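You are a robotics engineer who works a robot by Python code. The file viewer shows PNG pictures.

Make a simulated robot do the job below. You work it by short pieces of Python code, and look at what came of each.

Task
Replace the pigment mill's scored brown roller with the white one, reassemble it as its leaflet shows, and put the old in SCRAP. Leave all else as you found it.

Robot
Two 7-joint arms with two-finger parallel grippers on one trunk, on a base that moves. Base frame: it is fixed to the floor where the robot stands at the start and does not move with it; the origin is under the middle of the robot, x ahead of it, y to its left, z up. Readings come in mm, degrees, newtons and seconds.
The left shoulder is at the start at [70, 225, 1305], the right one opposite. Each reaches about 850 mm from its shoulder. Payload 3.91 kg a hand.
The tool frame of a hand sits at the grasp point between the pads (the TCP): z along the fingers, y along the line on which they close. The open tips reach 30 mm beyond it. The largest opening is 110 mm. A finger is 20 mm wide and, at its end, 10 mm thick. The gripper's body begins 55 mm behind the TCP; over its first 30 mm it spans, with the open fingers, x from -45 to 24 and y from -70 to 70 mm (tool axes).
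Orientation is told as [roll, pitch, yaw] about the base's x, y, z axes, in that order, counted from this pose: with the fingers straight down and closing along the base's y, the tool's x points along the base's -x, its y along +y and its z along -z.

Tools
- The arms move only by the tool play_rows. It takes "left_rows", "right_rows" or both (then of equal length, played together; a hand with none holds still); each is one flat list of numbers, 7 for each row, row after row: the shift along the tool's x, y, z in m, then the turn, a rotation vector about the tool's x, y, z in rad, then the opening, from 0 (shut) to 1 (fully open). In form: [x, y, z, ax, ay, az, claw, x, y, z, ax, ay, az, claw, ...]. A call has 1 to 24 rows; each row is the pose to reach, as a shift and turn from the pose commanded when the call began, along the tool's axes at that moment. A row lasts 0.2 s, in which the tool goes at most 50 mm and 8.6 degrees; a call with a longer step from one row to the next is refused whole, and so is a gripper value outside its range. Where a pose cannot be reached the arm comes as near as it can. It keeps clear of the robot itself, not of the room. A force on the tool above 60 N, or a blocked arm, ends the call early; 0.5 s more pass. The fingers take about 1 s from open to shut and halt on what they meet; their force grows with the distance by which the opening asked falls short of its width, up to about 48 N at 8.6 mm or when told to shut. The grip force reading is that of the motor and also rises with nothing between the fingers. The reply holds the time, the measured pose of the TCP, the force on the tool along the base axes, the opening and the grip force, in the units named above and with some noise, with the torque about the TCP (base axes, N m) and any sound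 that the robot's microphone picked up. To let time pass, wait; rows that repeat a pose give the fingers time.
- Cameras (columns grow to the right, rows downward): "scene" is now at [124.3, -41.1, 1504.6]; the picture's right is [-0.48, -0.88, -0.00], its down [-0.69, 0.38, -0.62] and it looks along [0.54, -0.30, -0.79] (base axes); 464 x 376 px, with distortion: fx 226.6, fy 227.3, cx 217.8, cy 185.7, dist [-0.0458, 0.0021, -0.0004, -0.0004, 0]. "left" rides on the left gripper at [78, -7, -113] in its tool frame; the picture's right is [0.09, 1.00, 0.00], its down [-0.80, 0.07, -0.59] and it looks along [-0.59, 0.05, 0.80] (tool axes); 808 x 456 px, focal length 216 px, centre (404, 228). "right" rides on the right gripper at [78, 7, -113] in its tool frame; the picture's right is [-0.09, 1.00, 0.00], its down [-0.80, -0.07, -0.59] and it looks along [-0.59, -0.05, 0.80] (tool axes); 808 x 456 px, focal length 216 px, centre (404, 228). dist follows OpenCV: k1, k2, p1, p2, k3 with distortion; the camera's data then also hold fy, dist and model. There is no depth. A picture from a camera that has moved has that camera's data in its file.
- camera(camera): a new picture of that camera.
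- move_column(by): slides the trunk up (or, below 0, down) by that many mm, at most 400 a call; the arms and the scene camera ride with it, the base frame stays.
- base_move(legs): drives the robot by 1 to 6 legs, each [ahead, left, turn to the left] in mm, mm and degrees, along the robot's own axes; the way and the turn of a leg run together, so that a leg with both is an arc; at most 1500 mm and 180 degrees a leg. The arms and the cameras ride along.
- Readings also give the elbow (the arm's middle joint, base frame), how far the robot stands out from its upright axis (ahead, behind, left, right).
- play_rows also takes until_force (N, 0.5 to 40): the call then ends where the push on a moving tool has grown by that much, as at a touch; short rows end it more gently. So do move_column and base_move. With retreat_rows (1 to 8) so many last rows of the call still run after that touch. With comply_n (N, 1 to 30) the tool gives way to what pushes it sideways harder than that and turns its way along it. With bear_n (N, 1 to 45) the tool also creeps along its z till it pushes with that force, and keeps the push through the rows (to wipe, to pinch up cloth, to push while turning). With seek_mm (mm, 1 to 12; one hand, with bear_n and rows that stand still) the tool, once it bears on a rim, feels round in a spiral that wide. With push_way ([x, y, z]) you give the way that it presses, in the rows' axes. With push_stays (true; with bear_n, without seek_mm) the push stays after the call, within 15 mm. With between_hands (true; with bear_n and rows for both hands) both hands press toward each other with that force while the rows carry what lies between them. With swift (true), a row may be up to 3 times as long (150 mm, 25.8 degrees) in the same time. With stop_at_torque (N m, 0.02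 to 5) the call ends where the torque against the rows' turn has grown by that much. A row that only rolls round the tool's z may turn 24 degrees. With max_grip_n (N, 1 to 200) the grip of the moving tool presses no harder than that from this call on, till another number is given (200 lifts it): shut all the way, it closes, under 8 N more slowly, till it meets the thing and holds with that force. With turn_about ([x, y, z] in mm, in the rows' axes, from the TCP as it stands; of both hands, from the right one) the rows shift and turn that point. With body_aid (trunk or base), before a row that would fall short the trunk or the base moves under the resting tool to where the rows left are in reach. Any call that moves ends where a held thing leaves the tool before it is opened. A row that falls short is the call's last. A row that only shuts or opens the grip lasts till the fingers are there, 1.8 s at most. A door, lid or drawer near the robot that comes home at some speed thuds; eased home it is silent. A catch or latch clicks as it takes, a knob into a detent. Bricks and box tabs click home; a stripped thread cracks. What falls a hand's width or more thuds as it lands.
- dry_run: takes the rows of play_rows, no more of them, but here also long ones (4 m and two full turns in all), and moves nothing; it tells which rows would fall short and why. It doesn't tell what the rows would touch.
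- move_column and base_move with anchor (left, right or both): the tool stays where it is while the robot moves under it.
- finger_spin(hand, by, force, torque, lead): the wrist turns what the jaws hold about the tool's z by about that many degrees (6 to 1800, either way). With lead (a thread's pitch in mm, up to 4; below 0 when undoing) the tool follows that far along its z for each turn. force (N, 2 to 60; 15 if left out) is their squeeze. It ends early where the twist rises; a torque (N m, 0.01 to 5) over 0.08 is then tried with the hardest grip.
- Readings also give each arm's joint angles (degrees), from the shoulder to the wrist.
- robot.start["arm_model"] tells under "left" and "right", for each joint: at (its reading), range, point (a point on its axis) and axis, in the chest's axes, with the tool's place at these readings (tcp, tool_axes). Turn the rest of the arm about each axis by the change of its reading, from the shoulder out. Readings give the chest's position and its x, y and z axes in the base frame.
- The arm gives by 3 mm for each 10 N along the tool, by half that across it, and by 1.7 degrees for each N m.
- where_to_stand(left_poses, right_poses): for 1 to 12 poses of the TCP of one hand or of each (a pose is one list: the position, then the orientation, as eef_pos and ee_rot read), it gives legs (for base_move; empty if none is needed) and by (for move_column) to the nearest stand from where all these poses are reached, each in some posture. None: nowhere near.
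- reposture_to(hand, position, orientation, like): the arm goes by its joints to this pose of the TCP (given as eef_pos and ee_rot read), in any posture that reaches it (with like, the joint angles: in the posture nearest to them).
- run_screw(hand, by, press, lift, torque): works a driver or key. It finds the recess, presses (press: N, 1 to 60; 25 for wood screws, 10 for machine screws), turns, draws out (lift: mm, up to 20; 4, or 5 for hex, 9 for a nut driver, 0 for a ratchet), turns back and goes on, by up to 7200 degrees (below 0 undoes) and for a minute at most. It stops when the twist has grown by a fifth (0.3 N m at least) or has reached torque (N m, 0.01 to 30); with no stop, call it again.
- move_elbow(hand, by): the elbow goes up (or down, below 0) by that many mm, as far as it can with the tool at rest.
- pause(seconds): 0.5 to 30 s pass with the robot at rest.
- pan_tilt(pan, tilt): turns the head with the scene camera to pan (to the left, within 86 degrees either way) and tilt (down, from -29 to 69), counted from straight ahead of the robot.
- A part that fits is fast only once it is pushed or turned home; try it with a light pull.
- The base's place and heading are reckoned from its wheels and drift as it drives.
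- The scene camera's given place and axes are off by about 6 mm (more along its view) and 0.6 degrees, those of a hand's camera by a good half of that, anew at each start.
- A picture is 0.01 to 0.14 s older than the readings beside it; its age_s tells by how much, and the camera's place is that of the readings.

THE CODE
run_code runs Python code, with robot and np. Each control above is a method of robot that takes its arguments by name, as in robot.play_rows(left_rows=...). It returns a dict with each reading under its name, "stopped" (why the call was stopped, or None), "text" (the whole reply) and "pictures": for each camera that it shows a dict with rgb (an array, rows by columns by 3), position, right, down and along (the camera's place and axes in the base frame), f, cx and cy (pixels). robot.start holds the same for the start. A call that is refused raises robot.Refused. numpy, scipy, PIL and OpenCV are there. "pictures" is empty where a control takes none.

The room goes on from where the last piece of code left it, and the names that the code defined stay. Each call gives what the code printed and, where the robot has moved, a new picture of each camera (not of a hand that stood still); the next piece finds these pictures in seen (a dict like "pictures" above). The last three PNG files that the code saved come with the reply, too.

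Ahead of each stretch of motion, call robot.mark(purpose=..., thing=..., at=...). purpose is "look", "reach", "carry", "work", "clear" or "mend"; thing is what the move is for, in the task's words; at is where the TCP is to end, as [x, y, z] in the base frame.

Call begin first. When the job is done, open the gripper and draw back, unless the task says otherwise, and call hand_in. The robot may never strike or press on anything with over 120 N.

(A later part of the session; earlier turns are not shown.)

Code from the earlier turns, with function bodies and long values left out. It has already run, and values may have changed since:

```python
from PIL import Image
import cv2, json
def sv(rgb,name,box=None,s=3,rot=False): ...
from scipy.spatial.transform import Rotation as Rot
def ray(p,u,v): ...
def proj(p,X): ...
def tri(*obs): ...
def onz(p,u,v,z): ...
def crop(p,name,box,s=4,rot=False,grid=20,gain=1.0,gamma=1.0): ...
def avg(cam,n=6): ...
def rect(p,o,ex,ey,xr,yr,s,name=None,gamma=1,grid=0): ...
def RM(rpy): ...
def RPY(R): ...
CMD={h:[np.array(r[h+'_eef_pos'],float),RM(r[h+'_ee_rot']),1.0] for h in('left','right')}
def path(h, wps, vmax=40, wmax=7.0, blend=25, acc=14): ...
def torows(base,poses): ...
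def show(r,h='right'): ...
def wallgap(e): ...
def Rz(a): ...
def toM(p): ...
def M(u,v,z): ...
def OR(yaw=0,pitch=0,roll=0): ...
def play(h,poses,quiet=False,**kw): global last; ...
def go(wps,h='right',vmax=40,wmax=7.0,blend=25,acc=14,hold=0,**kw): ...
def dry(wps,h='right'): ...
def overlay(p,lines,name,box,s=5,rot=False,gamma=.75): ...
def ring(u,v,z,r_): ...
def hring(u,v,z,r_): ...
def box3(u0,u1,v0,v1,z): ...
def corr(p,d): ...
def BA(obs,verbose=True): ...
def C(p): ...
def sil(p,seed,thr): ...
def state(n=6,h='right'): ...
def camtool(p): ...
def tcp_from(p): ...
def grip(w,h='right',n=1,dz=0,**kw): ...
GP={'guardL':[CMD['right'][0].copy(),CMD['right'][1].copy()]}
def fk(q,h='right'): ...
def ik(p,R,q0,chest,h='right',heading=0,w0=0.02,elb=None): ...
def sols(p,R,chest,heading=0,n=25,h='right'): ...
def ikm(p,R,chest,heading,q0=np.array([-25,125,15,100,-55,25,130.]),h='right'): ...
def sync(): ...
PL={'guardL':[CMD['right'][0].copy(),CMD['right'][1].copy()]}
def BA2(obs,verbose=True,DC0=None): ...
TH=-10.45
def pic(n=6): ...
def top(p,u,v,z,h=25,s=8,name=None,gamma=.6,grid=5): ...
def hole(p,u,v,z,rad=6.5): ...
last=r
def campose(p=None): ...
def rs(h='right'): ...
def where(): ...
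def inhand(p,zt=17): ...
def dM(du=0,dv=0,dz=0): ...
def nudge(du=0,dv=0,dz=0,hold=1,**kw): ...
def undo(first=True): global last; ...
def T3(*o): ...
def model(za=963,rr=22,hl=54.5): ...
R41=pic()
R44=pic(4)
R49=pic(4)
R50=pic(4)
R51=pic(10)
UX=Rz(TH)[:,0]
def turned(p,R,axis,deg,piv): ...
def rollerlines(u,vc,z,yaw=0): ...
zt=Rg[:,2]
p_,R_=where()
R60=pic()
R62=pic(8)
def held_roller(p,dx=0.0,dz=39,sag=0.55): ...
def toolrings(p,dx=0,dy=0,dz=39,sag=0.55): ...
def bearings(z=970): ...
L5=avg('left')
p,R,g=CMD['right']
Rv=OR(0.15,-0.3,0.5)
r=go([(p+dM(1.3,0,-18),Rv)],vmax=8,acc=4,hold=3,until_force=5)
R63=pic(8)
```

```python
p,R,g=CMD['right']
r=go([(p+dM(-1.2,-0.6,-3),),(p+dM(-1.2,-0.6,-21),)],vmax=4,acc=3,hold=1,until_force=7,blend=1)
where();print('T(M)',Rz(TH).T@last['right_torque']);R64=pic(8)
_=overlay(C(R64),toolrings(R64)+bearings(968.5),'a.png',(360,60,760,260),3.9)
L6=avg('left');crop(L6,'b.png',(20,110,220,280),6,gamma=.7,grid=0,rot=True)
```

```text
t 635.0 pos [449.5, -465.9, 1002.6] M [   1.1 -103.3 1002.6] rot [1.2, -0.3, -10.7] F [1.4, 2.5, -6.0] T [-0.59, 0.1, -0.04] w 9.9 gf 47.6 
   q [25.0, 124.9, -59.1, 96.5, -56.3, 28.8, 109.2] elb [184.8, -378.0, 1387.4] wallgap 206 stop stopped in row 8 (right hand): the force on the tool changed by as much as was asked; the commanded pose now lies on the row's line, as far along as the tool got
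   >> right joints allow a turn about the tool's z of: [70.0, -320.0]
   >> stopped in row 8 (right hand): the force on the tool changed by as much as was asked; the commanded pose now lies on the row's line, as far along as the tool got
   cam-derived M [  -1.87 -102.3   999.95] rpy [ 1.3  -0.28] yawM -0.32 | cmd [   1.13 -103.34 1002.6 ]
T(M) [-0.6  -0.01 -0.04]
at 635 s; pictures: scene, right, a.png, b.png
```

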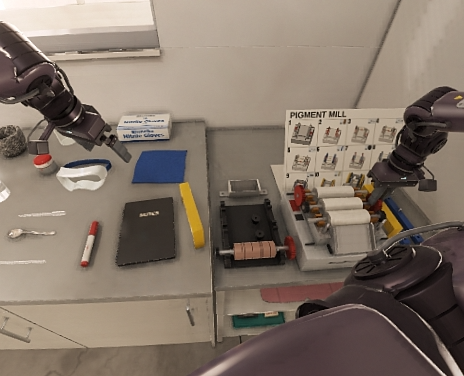

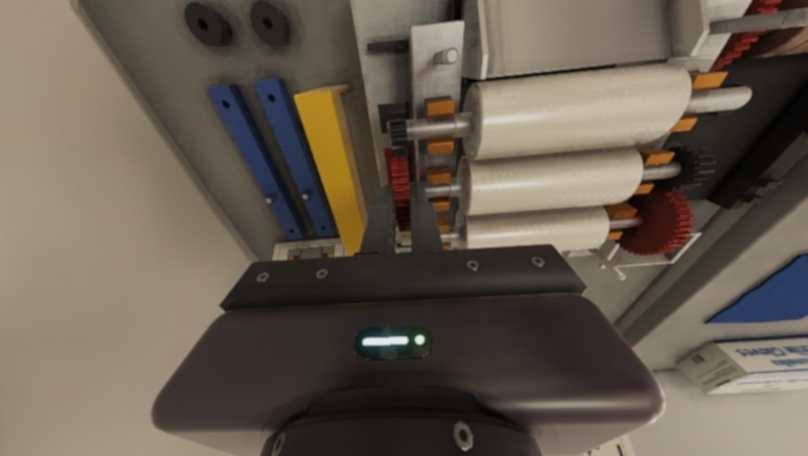

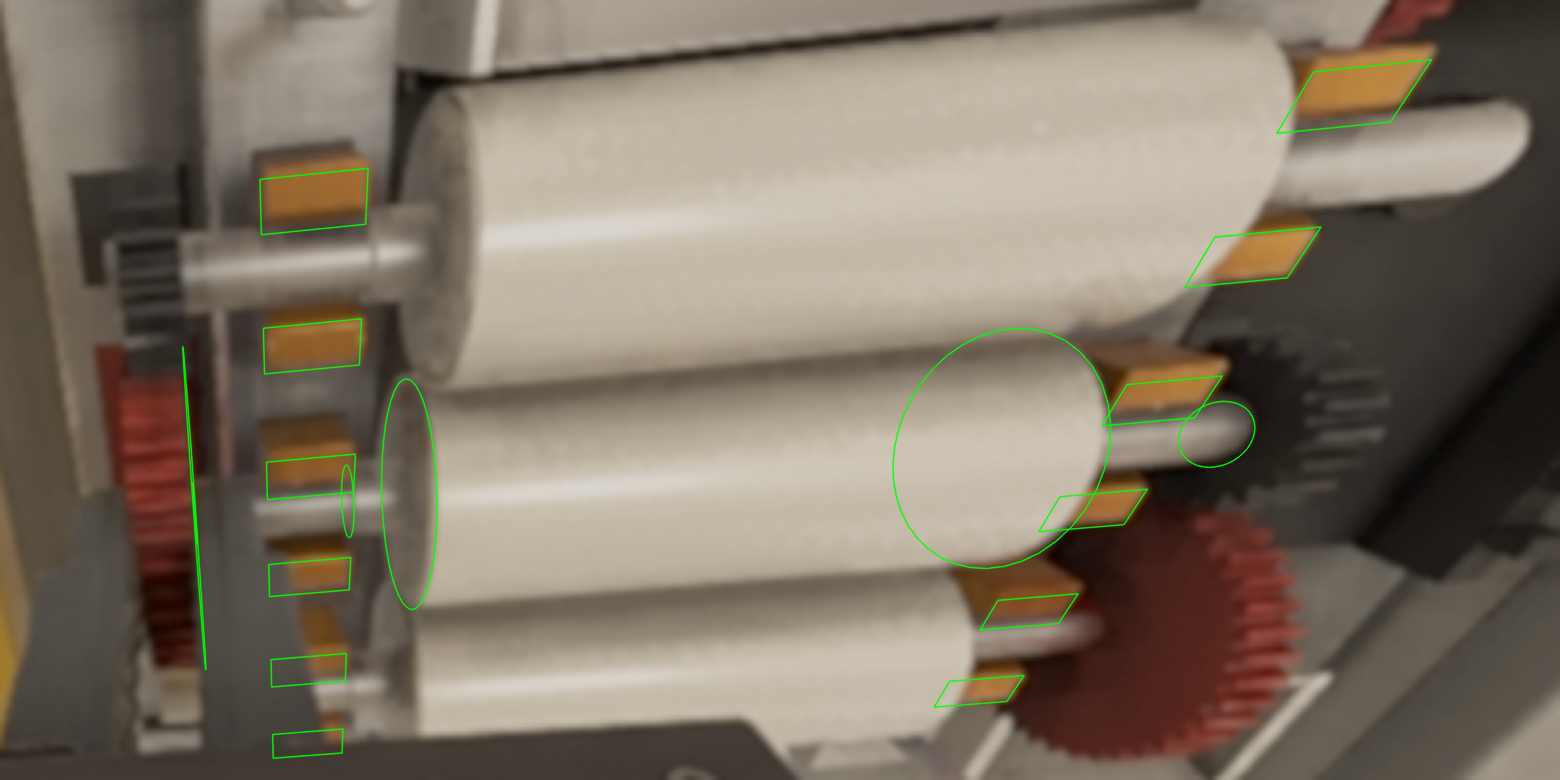

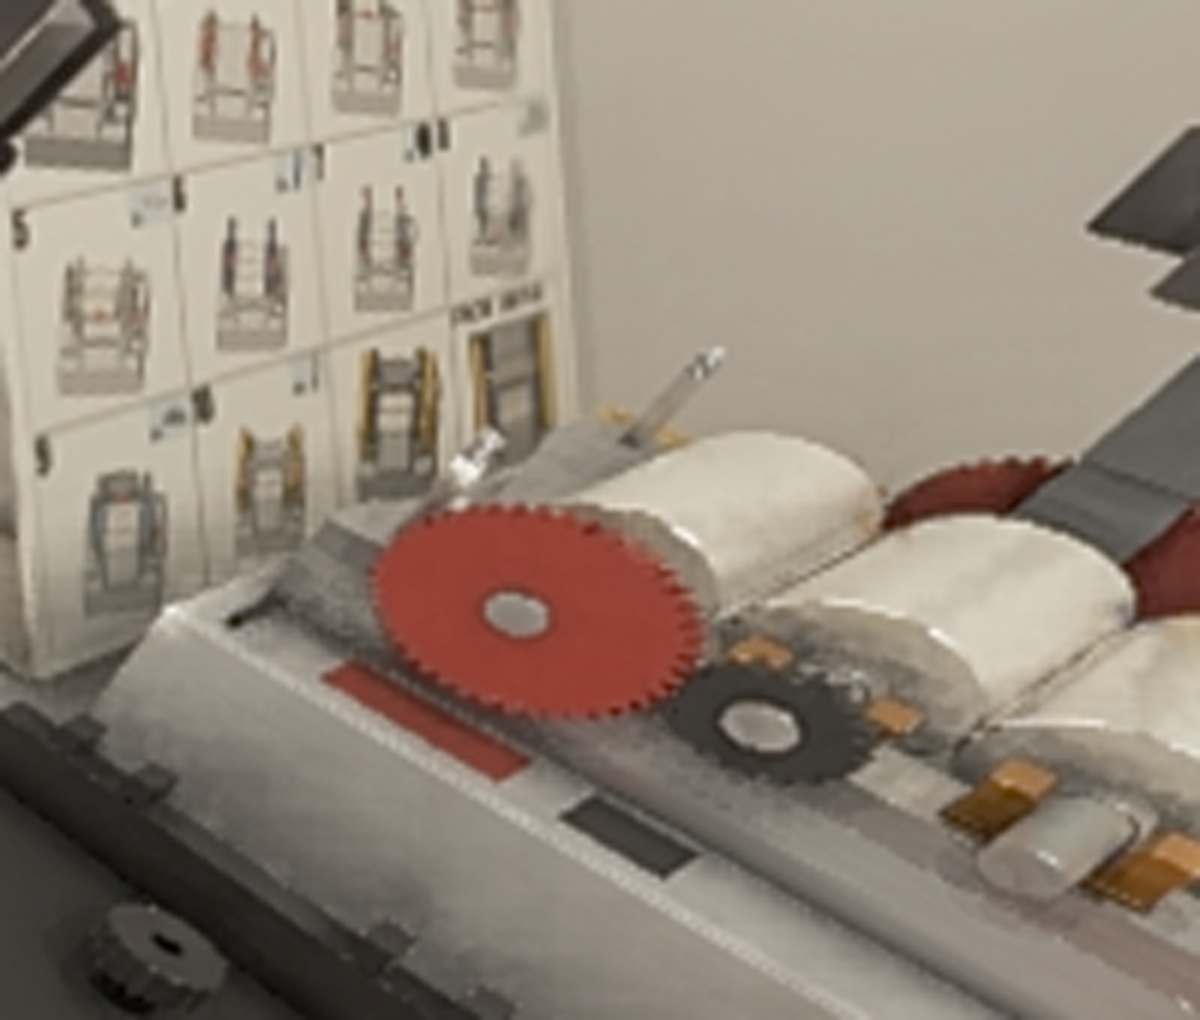

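```python
p,R,g=CMD['right']
_,Rn=turned(p,R,UX,-0.5,p)
r=play('right',[(p+dM(0,0.9,-1.0),Rn,g)]*2)
print('T(M)',Rz(TH).T@last['right_torque'])
robot.mark(purpose="clear",thing="white roller",at=list(M(0,-101,1045)))
r=grip(17,n=2,dz=0.8)
rs();R65=pic(6);p=CMD['right'][0]
r=go([(p+[0,0,42],None,18)],vmax=20,acc=10)
where();R66=pic(8)
_=overlay(C(R66),model(961.3)+bearings(968.5),'a.png',(360,60,760,260),3.9)
L7=avg('left');crop(L7,'b.png',(20,110,220,280),6,gamma=.7,grid=0,rot=True)
S8=avg('scene');crop(S8,'c.png',(280,160,420,270),9,gamma=.8,grid=0)
```

```text
t 635.5 pos [449.6, -465.5, 1002.8] M [   1.2 -102.9 1002.8] rot [0.6, -0.2, -10.7] F [1.0, 0.4, -4.5] T [-0.63, 0.05, -0.02] w 9.9 gf 47.9 
   q [24.8, 124.9, -58.8, 96.8, -56.5, 28.2, 109.5] elb [184.8, -378.0, 1387.4] wallgap 206 stop None
   >> right joints allow a turn about the tool's z of: [70.0, -320.0]
T(M) [-0.63 -0.07 -0.02]
t 637.4 pos [450.3, -465.3, 1000.1] M [   1.8 -102.6 1000.1] rot [0.9, 0.0, -10.7] F [0.5, 0.0, -0.5] T [0.02, 0.0, 0.06] w 16.8 gf 0.1 
   q [24.5, 124.6, -58.6, 96.4, -56.6, 28.3, 109.4] elb [187.3, -379.3, 1385.2] wallgap 205 stop None
   >> right joints allow a turn about the tool's z of: [70.0, -320.0]
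t 638.9 pos [451.0, -464.6, 1043.4] M [   2.4 -101.8 1043.4] rot [0.7, -0.6, -10.7] F [-0.4, 0.3, -0.4] T [0.0, 0.0, -0.02] w 17.5 gf 0.1 
   q [24.6, 128.7, -54.7, 96.7, -60.6, 32.1, 108.1] elb [176.7, -368.5, 1403.4] wallgap 214 stop None
   >> right joints allow a turn about the tool's z of: [70.0, -300.0]
   cam-derived M [   0.83 -101.69 1042.82] rpy [ 0.78 -0.51] yawM -0.31 | cmd [   0.19 -103.04 1041.91]
at 639 s; pictures: scene, right, a.png, b.png, c.png
```

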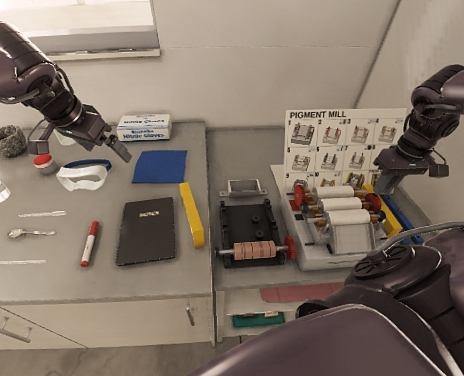

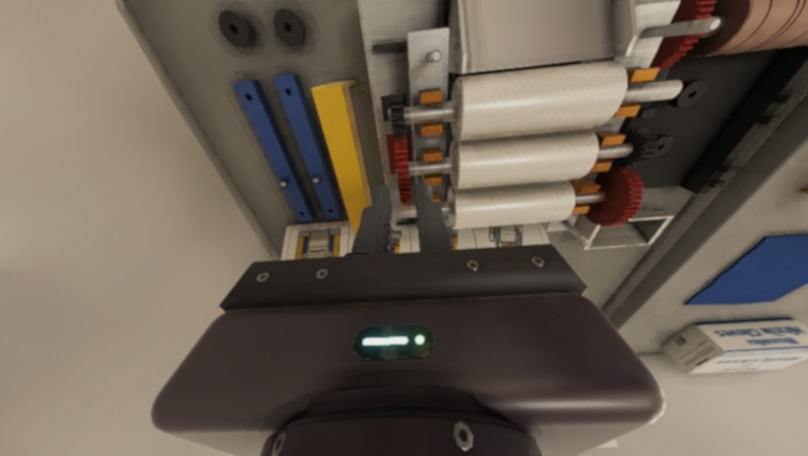

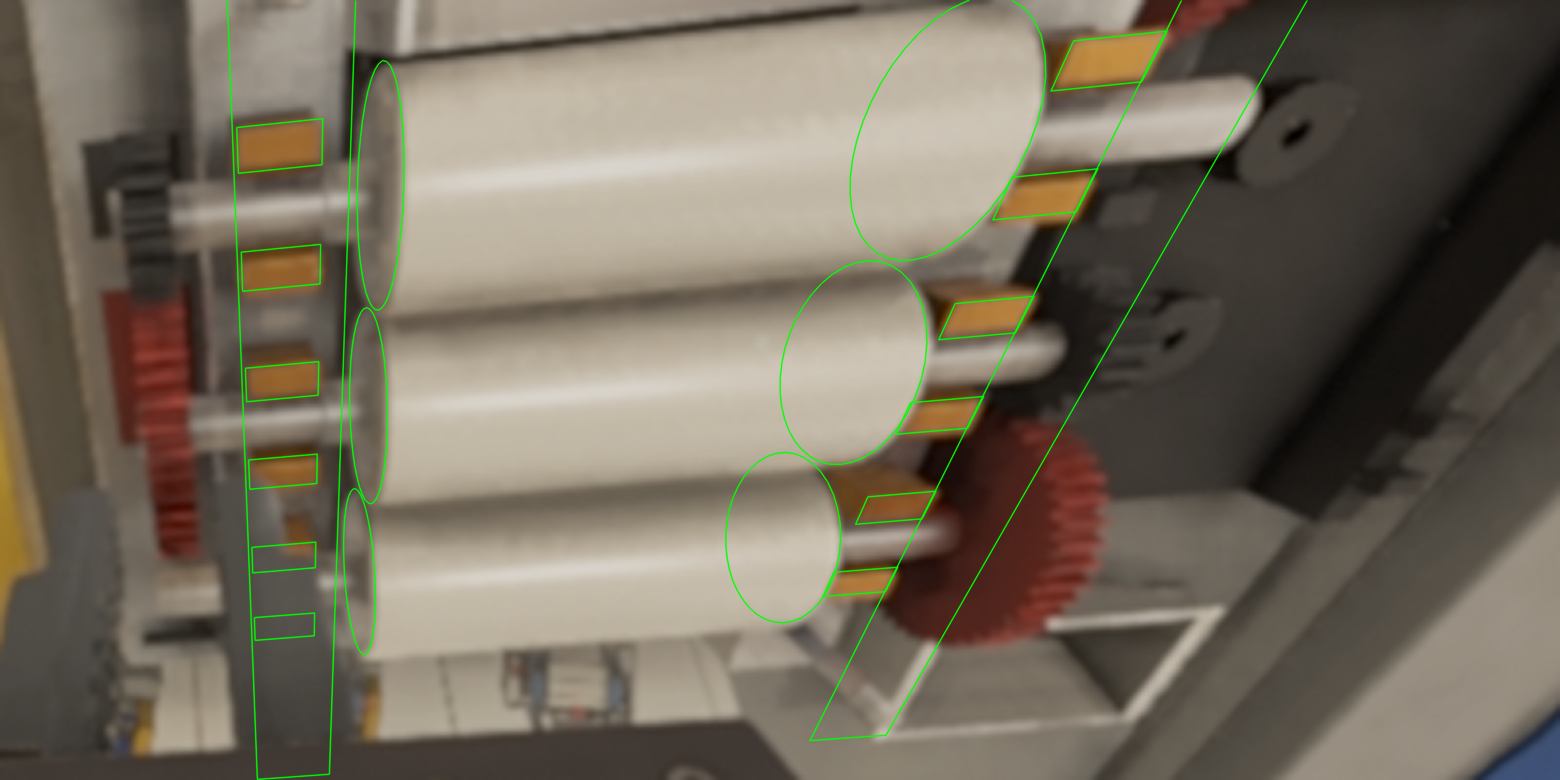

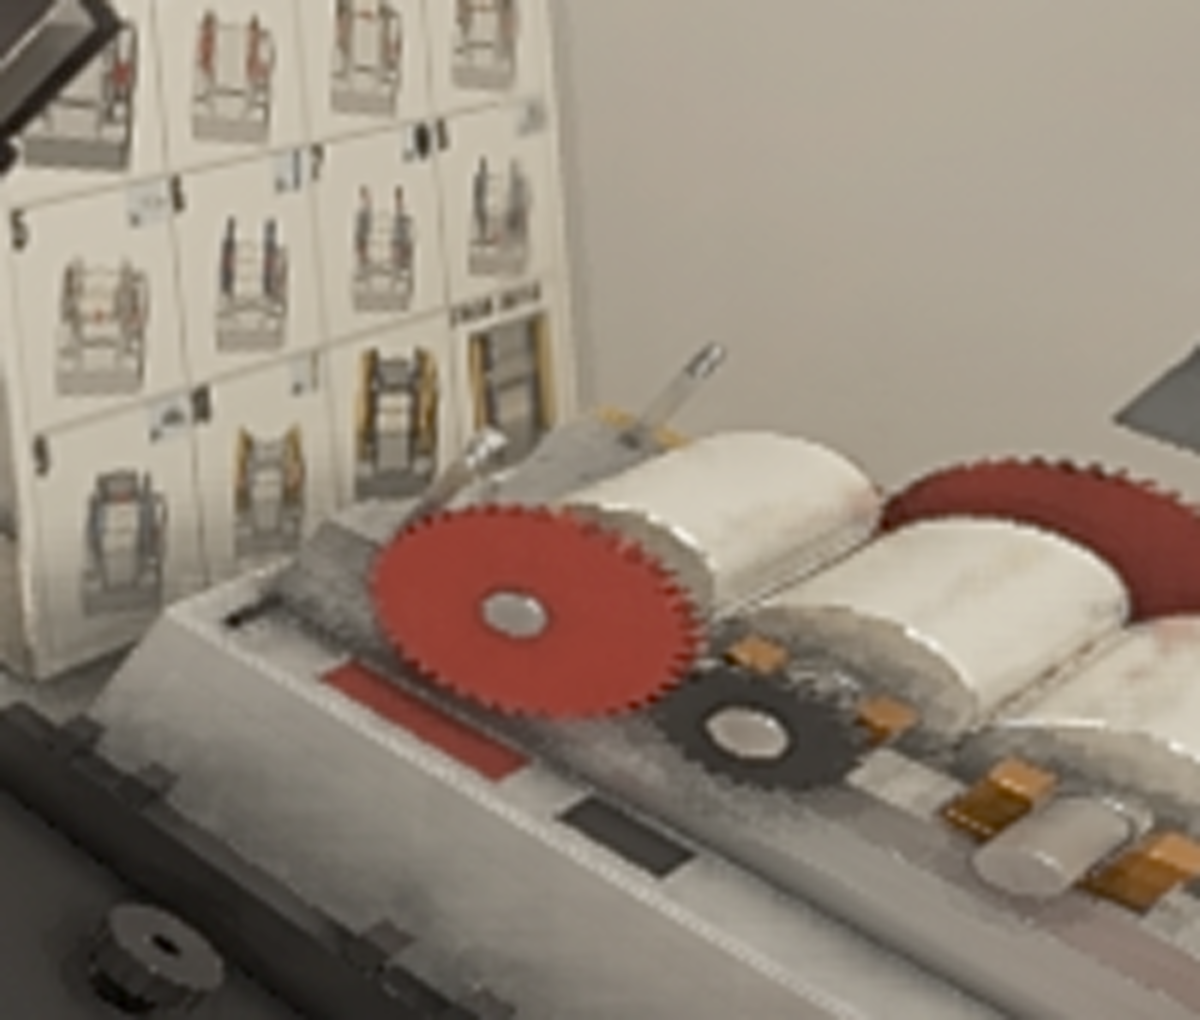

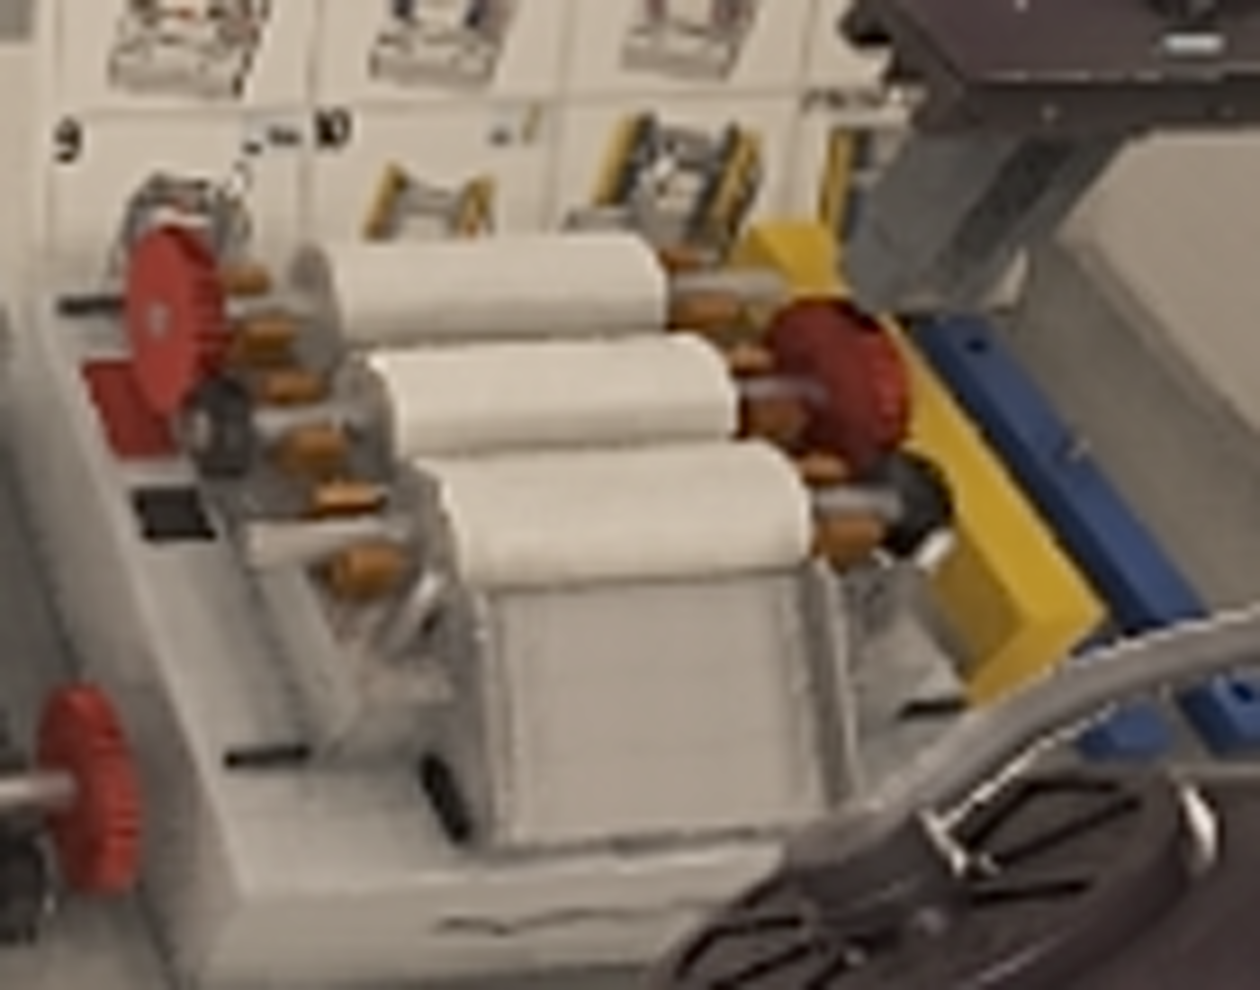

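```python
rs()
pL=toM(PL['capL'][0]);print(pL,RPY(PL['capL'][1]))
robot.mark(purpose="reach",thing="left cap",at=list(PL['capL'][0]))
r=go([(M(-25,-150,1050),OR(90),26),(M(pL[0],-265,1020),OR(175),32),(M(pL[0],pL[1],950),OR(180.2),32),(M(pL[0],pL[1],912),OR(180.2),32)],blend=30,acc=10,hold=2)
where();R67=pic()
_=rect(C(R67),M(0,0,865),-Rz(TH)[:,1],-Rz(TH)[:,0],(200,300),(-60,100),7,'a.png',gamma=.6,grid=10)
print(hole(R67,-63.5,-271,865),hole(R50,-63.5,-271,865),hole(R49,-63.5,-271,865))
```

```text
[ -58.85 -271.25  884.95] [  0.08   0.47 169.83]
t 646.7 pos [359.8, -621.9, 911.9] M [ -58.8 -273.   911.9] rot [0.4, -0.2, 169.7] F [-0.6, -0.8, -0.5] T [0.0, 0.0, -0.02] w 31.6 gf 0.0 
   q [-7.3, 116.4, -82.4, 73.1, 0.5, 42.7, -57.9] elb [263.1, -379.3, 1354.4] wallgap 220 stop None
   >> right joints allow a turn about the tool's z of: [280.0, -160.0]
   cam-derived M [ -59.69 -272.17  912.23] rpy [ 0.32 -0.13] yawM 180.11 | cmd [ -58.85 -271.25  912.  ]
[ -60.51 -264.48] [ -61.04 -271.27] [ -61.02 -271.1 ]
at 647 s; pictures: scene, right, a.png
```

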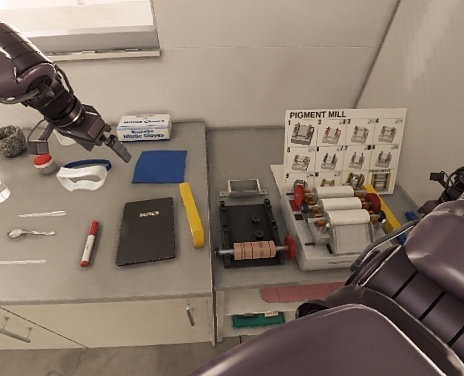

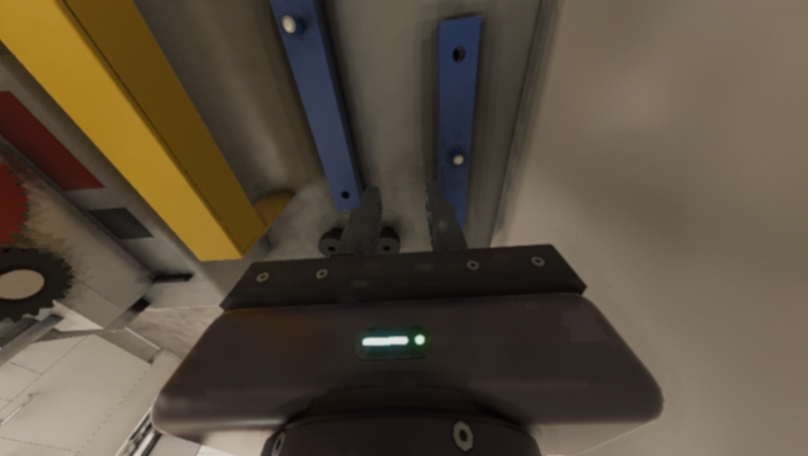

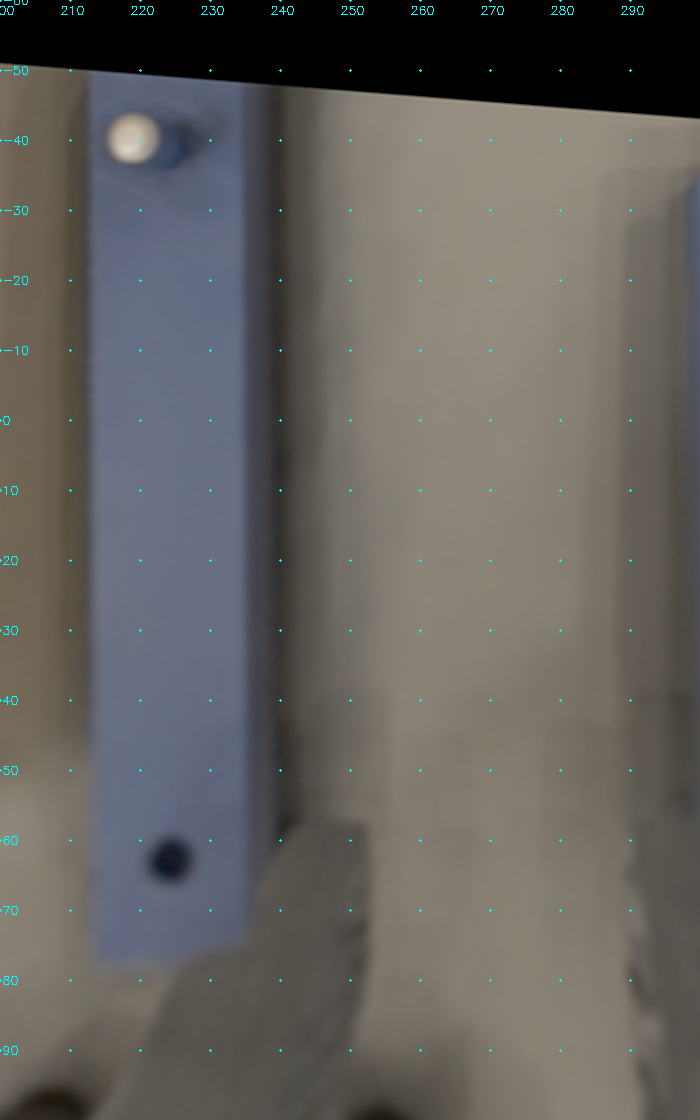

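```python
ims=[rect(C(p),M(0,0,865),-Rz(TH)[:,1],-Rz(TH)[:,0],(130,380),(-140,180),2,None,gamma=.6,grid=20) for p in(R51,R66,R67)]
Image.fromarray(np.hstack(ims)).save('a.png')
crop(R67,'b.png',(200,0,600,280),3.6,gamma=.6,grid=20)
S9=avg('scene');crop(S9,'c.png',(330,140,464,280),8,gamma=.7,grid=0)
print(last['text'])
```

```text
t: 646.7
left_eef_pos: [648.9, 227.0, 1145.6]
left_ee_rot: [-0.2, -21.9, -36.6]
left_force: [-0.1, -1.3, 0.0]
left_mean force: [-0.51, -0.24, -0.08]
left_torque: [-0.01, -0.02, 0.01]
left_width: 110.0
left_grasp_force: 0.1
left_joint angles: [122.8, 0.4, -124.1, 59.9, -49.2, 41.2, 109.6]
left_elbow: [270.1, 373.9, 1391.2]
right_eef_pos: [359.8, -621.9, 911.9]
right_ee_rot: [0.4, -0.2, 169.7]
right_force: [-0.6, -0.8, -0.5]
right_mean force: [-0.13, 0.44, 0.23]
right_torque: [0.0, 0.0, -0.02]
right_width: 31.6
right_grasp_force: 0.0
right_joint angles: [-7.3, 116.4, -82.4, 73.1, 0.5, 42.7, -57.9]
right_elbow: [263.1, -379.3, 1354.4]
right joints allow a turn about the tool's z of: [280.0, -160.0]
trunk travel left (down, up): [-735.0, 205.0]
robot x, y, heading: [25.8, 79.4, 18.0]
stands out: [705.0, 265.0, 288.0, 832.0]
chest position: [30.2, 72.7, 1240.1]
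chest axes: [[0.951, 0.3093, -0.0031], [-0.3093, 0.951, 0.0028], [0.0038, -0.0017, 1.0]]
head pan, tilt: [-31.9, 44.9]
at 647 s; pictures: a.png, b.png, c.png
```

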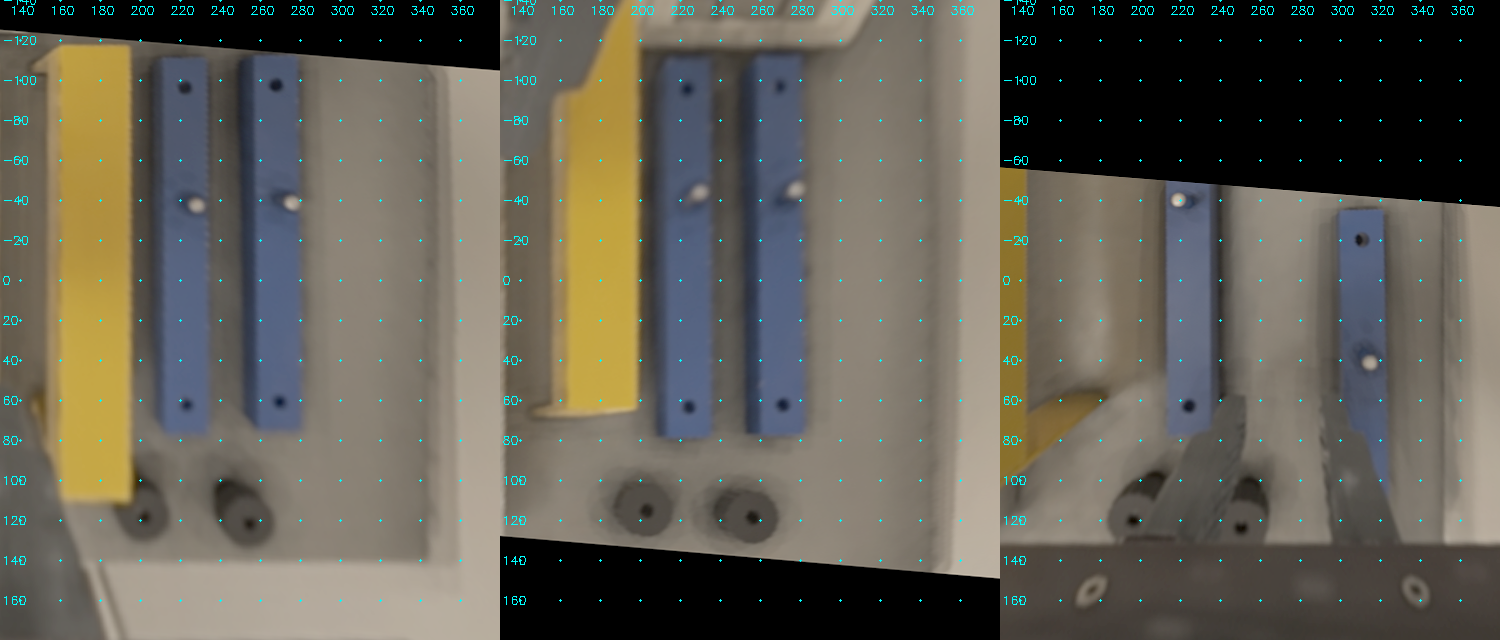

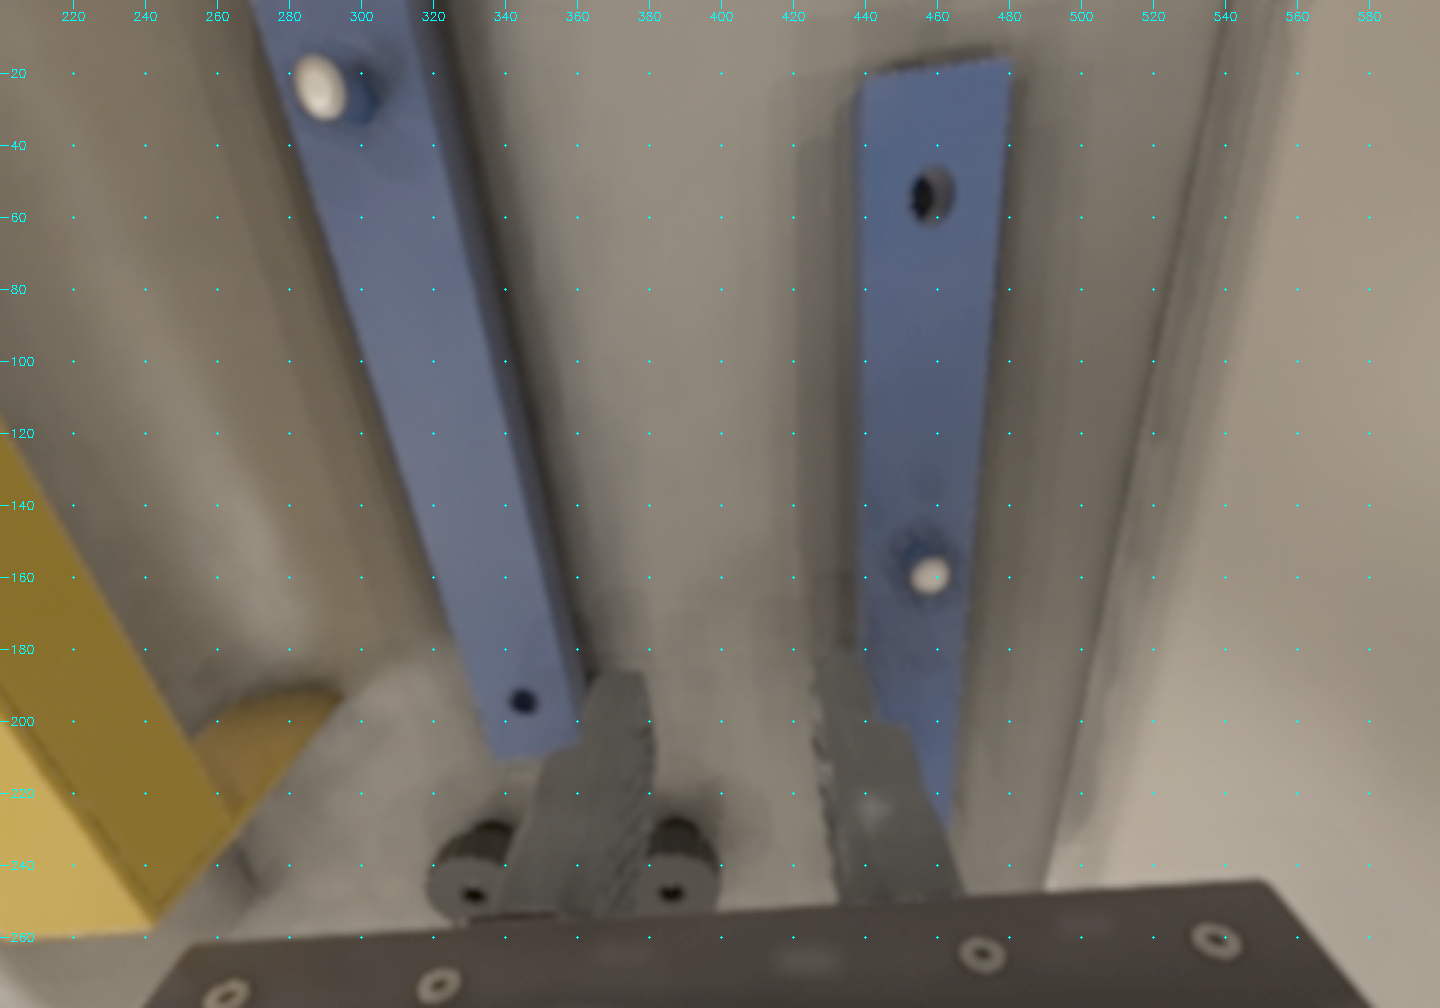

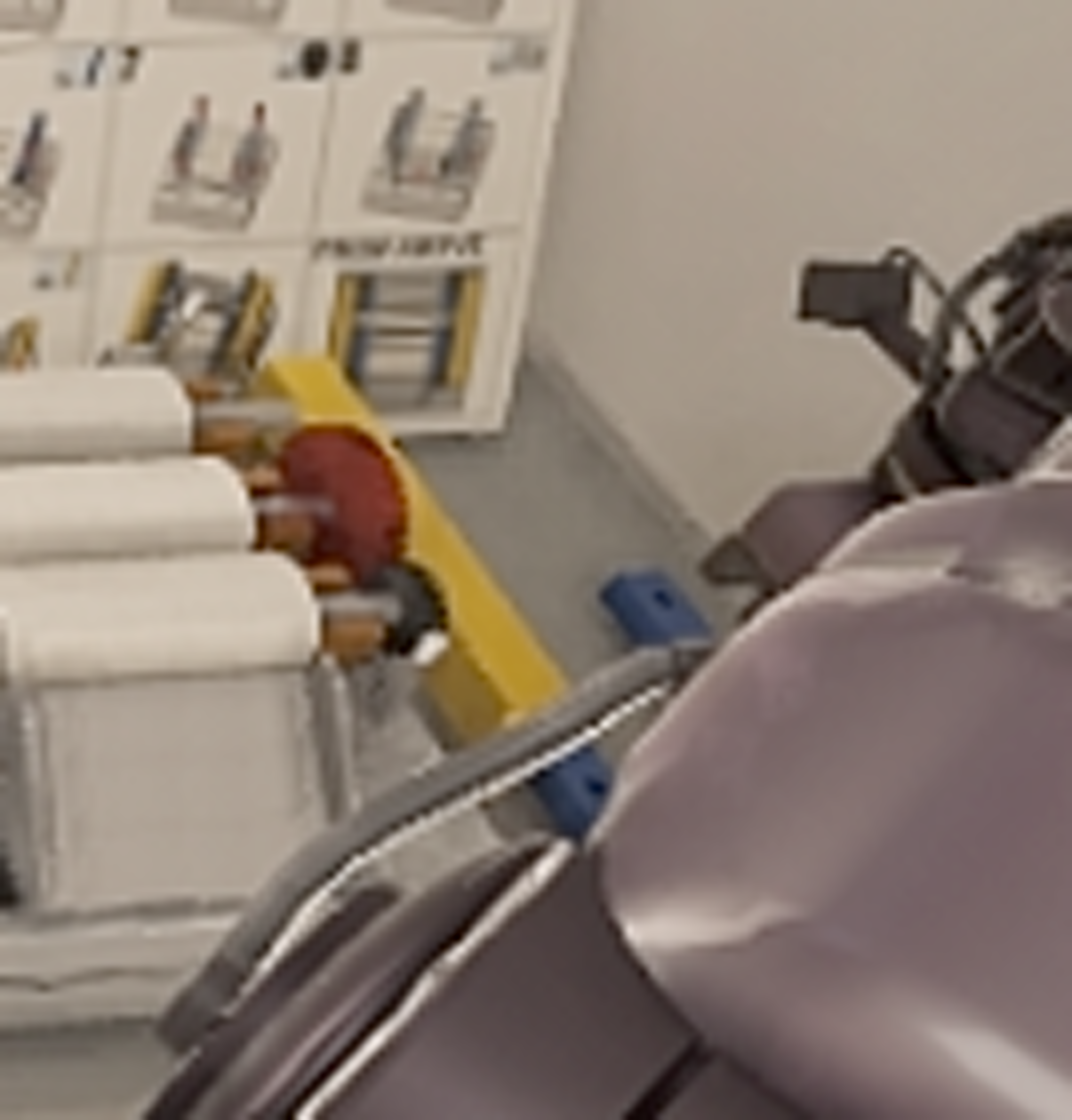

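```python
d=np.abs(S9['rgb'].astype(int)-S8['rgb'].astype(int)).sum(2);Image.fromarray(np.clip(d*2,0,255).astype(np.uint8)).resize((928,752)).save('a.png')
print(hole(R67,-63,-224,865),hole(R44,-63,-224,865))
pR=toM(PL['capR'][0])
robot.mark(purpose="reach",thing="right cap",at=list(PL['capR'][0]))
r=go([(M(pR[0]+.5,pR[1]+0.6,912),OR(179.9,0,-0.2),33)],vmax=18,acc=9,hold=1)
where();R68=pic();h_=hole(R68,-63,-224,865);print(h_)
if np.abs(h_-[-62.5,-224]).max()<3:
    r=go([(M(pR[0]+.5,pR[1]+0.6,885),OR(179.9,0,-0.2),32)],vmax=12,acc=8,hold=1)
    where()
    r=grip(0,n=2,max_grip_n=200)
    where();R69=pic()
    a=np.hstack([cv2.resize(q['rgb'][0:250,340:460],None,fx=4,fy=4,interpolation=cv2.INTER_CUBIC) for q in(R41,R69)]);Image.fromarray(a).save('b.png')
```

```text
[ -62.89 -224.36] [ -61.53 -224.31]
t 648.3 pos [370.3, -574.9, 910.2] M [ -57.  -224.9  910.2] rot [-0.2, -0.3, 169.7] F [0.8, 0.5, 0.2] T [-0.01, 0.01, 0.02] w 32.7 gf 0.0 
   q [-8.4, 121.5, -78.4, 83.8, -2.0, 37.4, -56.7] elb [266.5, -362.9, 1380.0] wallgap 237 stop None
   >> right joints allow a turn about the tool's z of: [270.0, -150.0]
   cam-derived M [ -58.7  -225.73  910.58] rpy [-0.15 -0.33] yawM 180.03 | cmd [ -58.1  -223.75  912.  ]
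[ -62.99 -224.24]
t 649.4 pos [369.4, -575.9, 884.2] M [ -57.7 -226.   884.2] rot [-0.2, -0.3, 169.7] F [-0.4, 0.4, 0.2] T [0.01, -0.02, -0.01] w 32.7 gf 0.0 
   q [-9.3, 117.6, -77.5, 81.8, -2.1, 35.5, -57.1] elb [269.6, -369.2, 1357.8] wallgap 231 stop None
   >> right joints allow a turn about the tool's z of: [270.0, -150.0]
   cam-derived M [ -58.17 -226.09  884.21] rpy [-0.08 -0.29] yawM 180.03 | cmd [ -58.1  -223.75  885.  ]
t 650.6 pos [369.5, -575.8, 884.3] M [ -57.6 -225.9  884.3] rot [-0.1, -0.4, 169.7] F [0.3, 0.1, 1.0] T [0.02, 0.0, 0.06] w 21.8 gf 48.3 
   q [-9.4, 117.5, -77.4, 81.7, -2.2, 35.6, -57.1] elb [269.6, -369.2, 1357.8] wallgap 231 stop None
   >> right joints allow a turn about the tool's z of: [270.0, -150.0]
   cam-derived M [ -58.14 -226.01  884.21] rpy [-0.06 -0.36] yawM 180.05 | cmd [ -58.1  -223.75  885.  ]
at 651 s; pictures: scene, right, a.png, b.png
```

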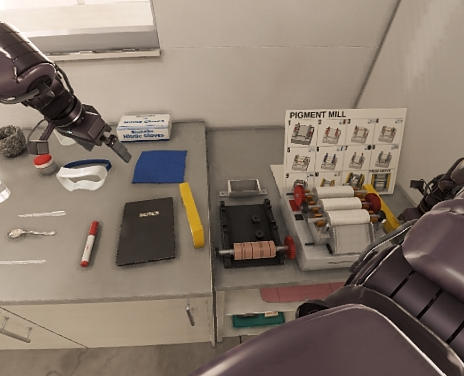

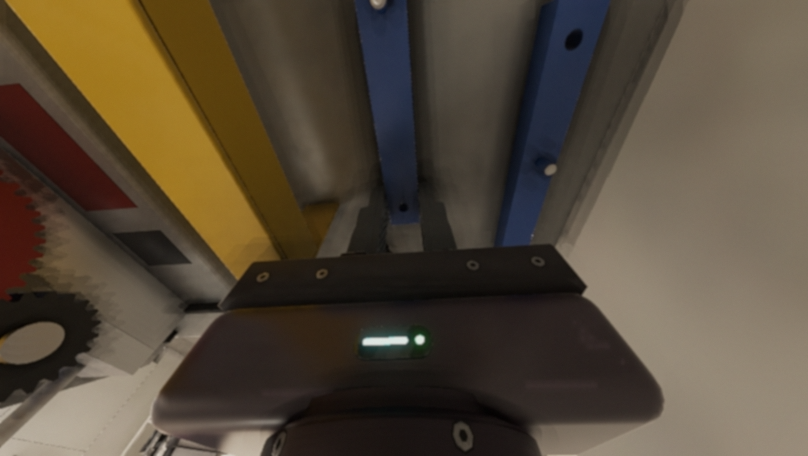

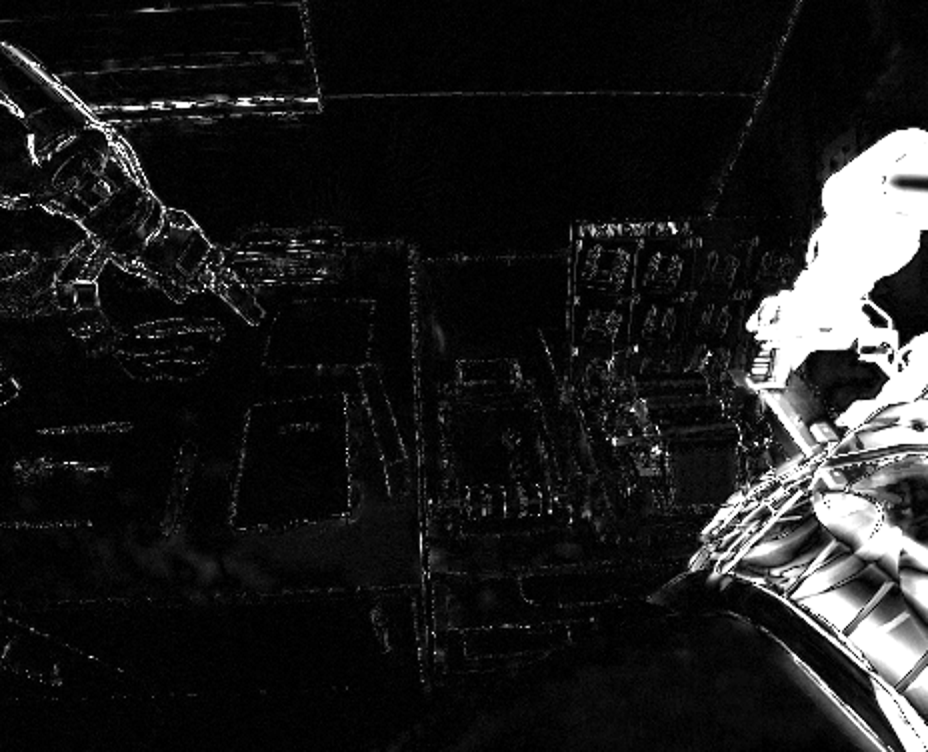

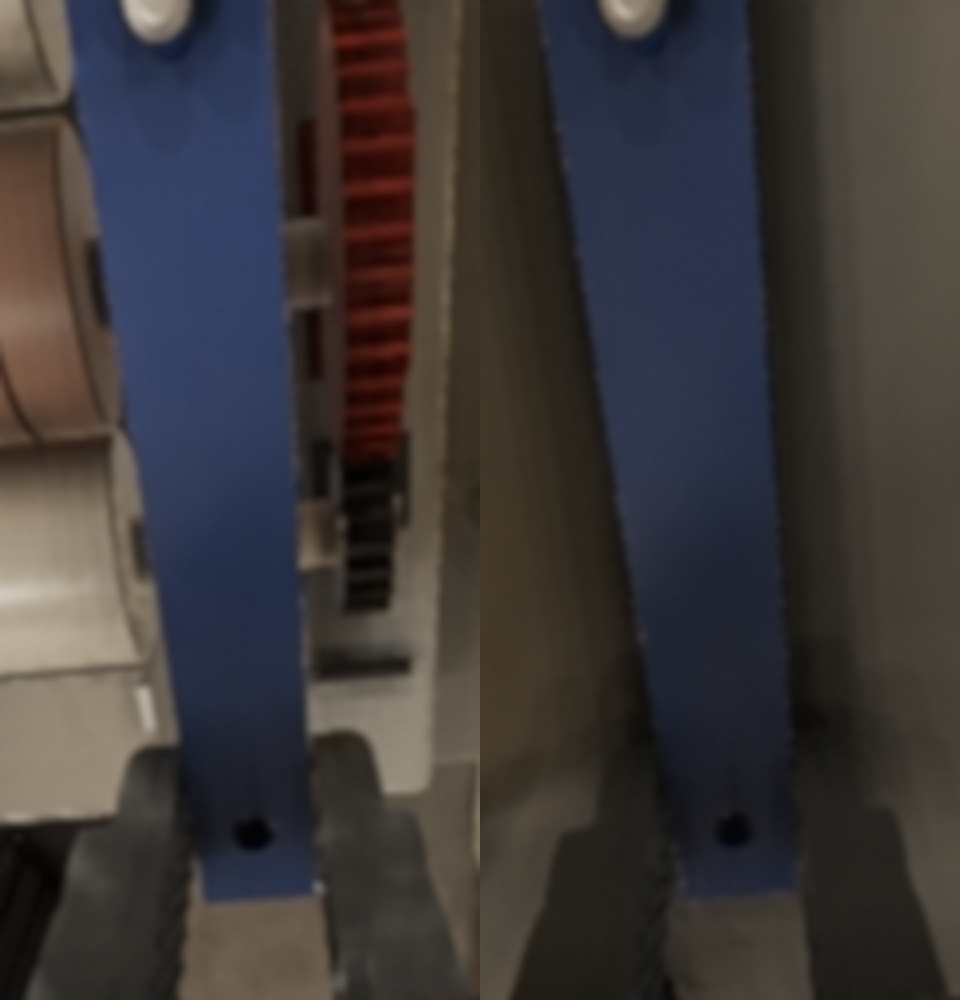

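```python
print(toM(GP['capR'][0]),RPY(GP['capR'][1]))
robot.mark(purpose="carry",thing="right cap",at=list(GP['capR'][0]))
rs();p=CMD['right'][0]
Rc=OR(180.0,0,0)
r=go([(p+[0,0,170],),(M(-75.3,-75.3,1058),Rc),(M(-75.3,-75.3,1034),Rc)],blend=40,acc=8,vmax=34,hold=3)
where();R70=pic(10)
def studs(z=994): return [hring(u,v,z,3) for u in(-80,80) for v in(-75,75)]
def capL_(p,hx,hy=0,zt=19.5,yaw=0):
    # held cap drawn in tool axes: near hole at tool x=hx
    t,R=campose(p);f=lambda x,y,z:toM(t+R@(np.array([hx,hy,0])+Rz(yaw)@np.array([x,y,z])))
    return [[f(-14,-11,zt),f(174,-11,zt),f(174,11,zt),f(-14,11,zt),f(-14,-11,zt)],[f(3.4*np.cos(a),3.4*np.sin(a),zt) for a in np.linspace(0,6.29,20)],[f(102.5+3.2*np.cos(a),3.2*np.sin(a),zt-9) for a in np.linspace(0,6.29,20)]]
_=overlay(C(R70),model(961.3)[:6]+bearings(968.5)+studs()+capL_(R70,-4.5),'a.png',(120,0,560,250),3.5)
_=overlay(C(R41),model(961.3)[:6]+studs()+capL_(R41,-4.5),'b.png',(120,0,560,250),3.5)
```

```text
[ -74.91  -75.4  1005.54] [ -0.25  -0.15 169.47]
t 654.4 pos [379.6, -425.4, 1035.1] M [ -75.   -76.2 1035.1] rot [0.1, 0.1, 169.5] F [-0.1, 0.1, -2.1] T [0.03, 0.15, 0.01] w 21.8 gf 47.7 
   q [29.4, 141.6, -64.8, 116.2, -50.4, 29.0, -65.4] elb [125.4, -339.5, 1439.4] wallgap 232 stop None
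   >> right joints allow a turn about the tool's z of: [240.0, -110.0]
   cam-derived M [ -76.2   -76.82 1034.39] rpy [0.17 0.06] yawM 179.91 | cmd [ -75.3  -75.3 1034. ]
at 654 s; pictures: scene, right, a.png, b.png
```

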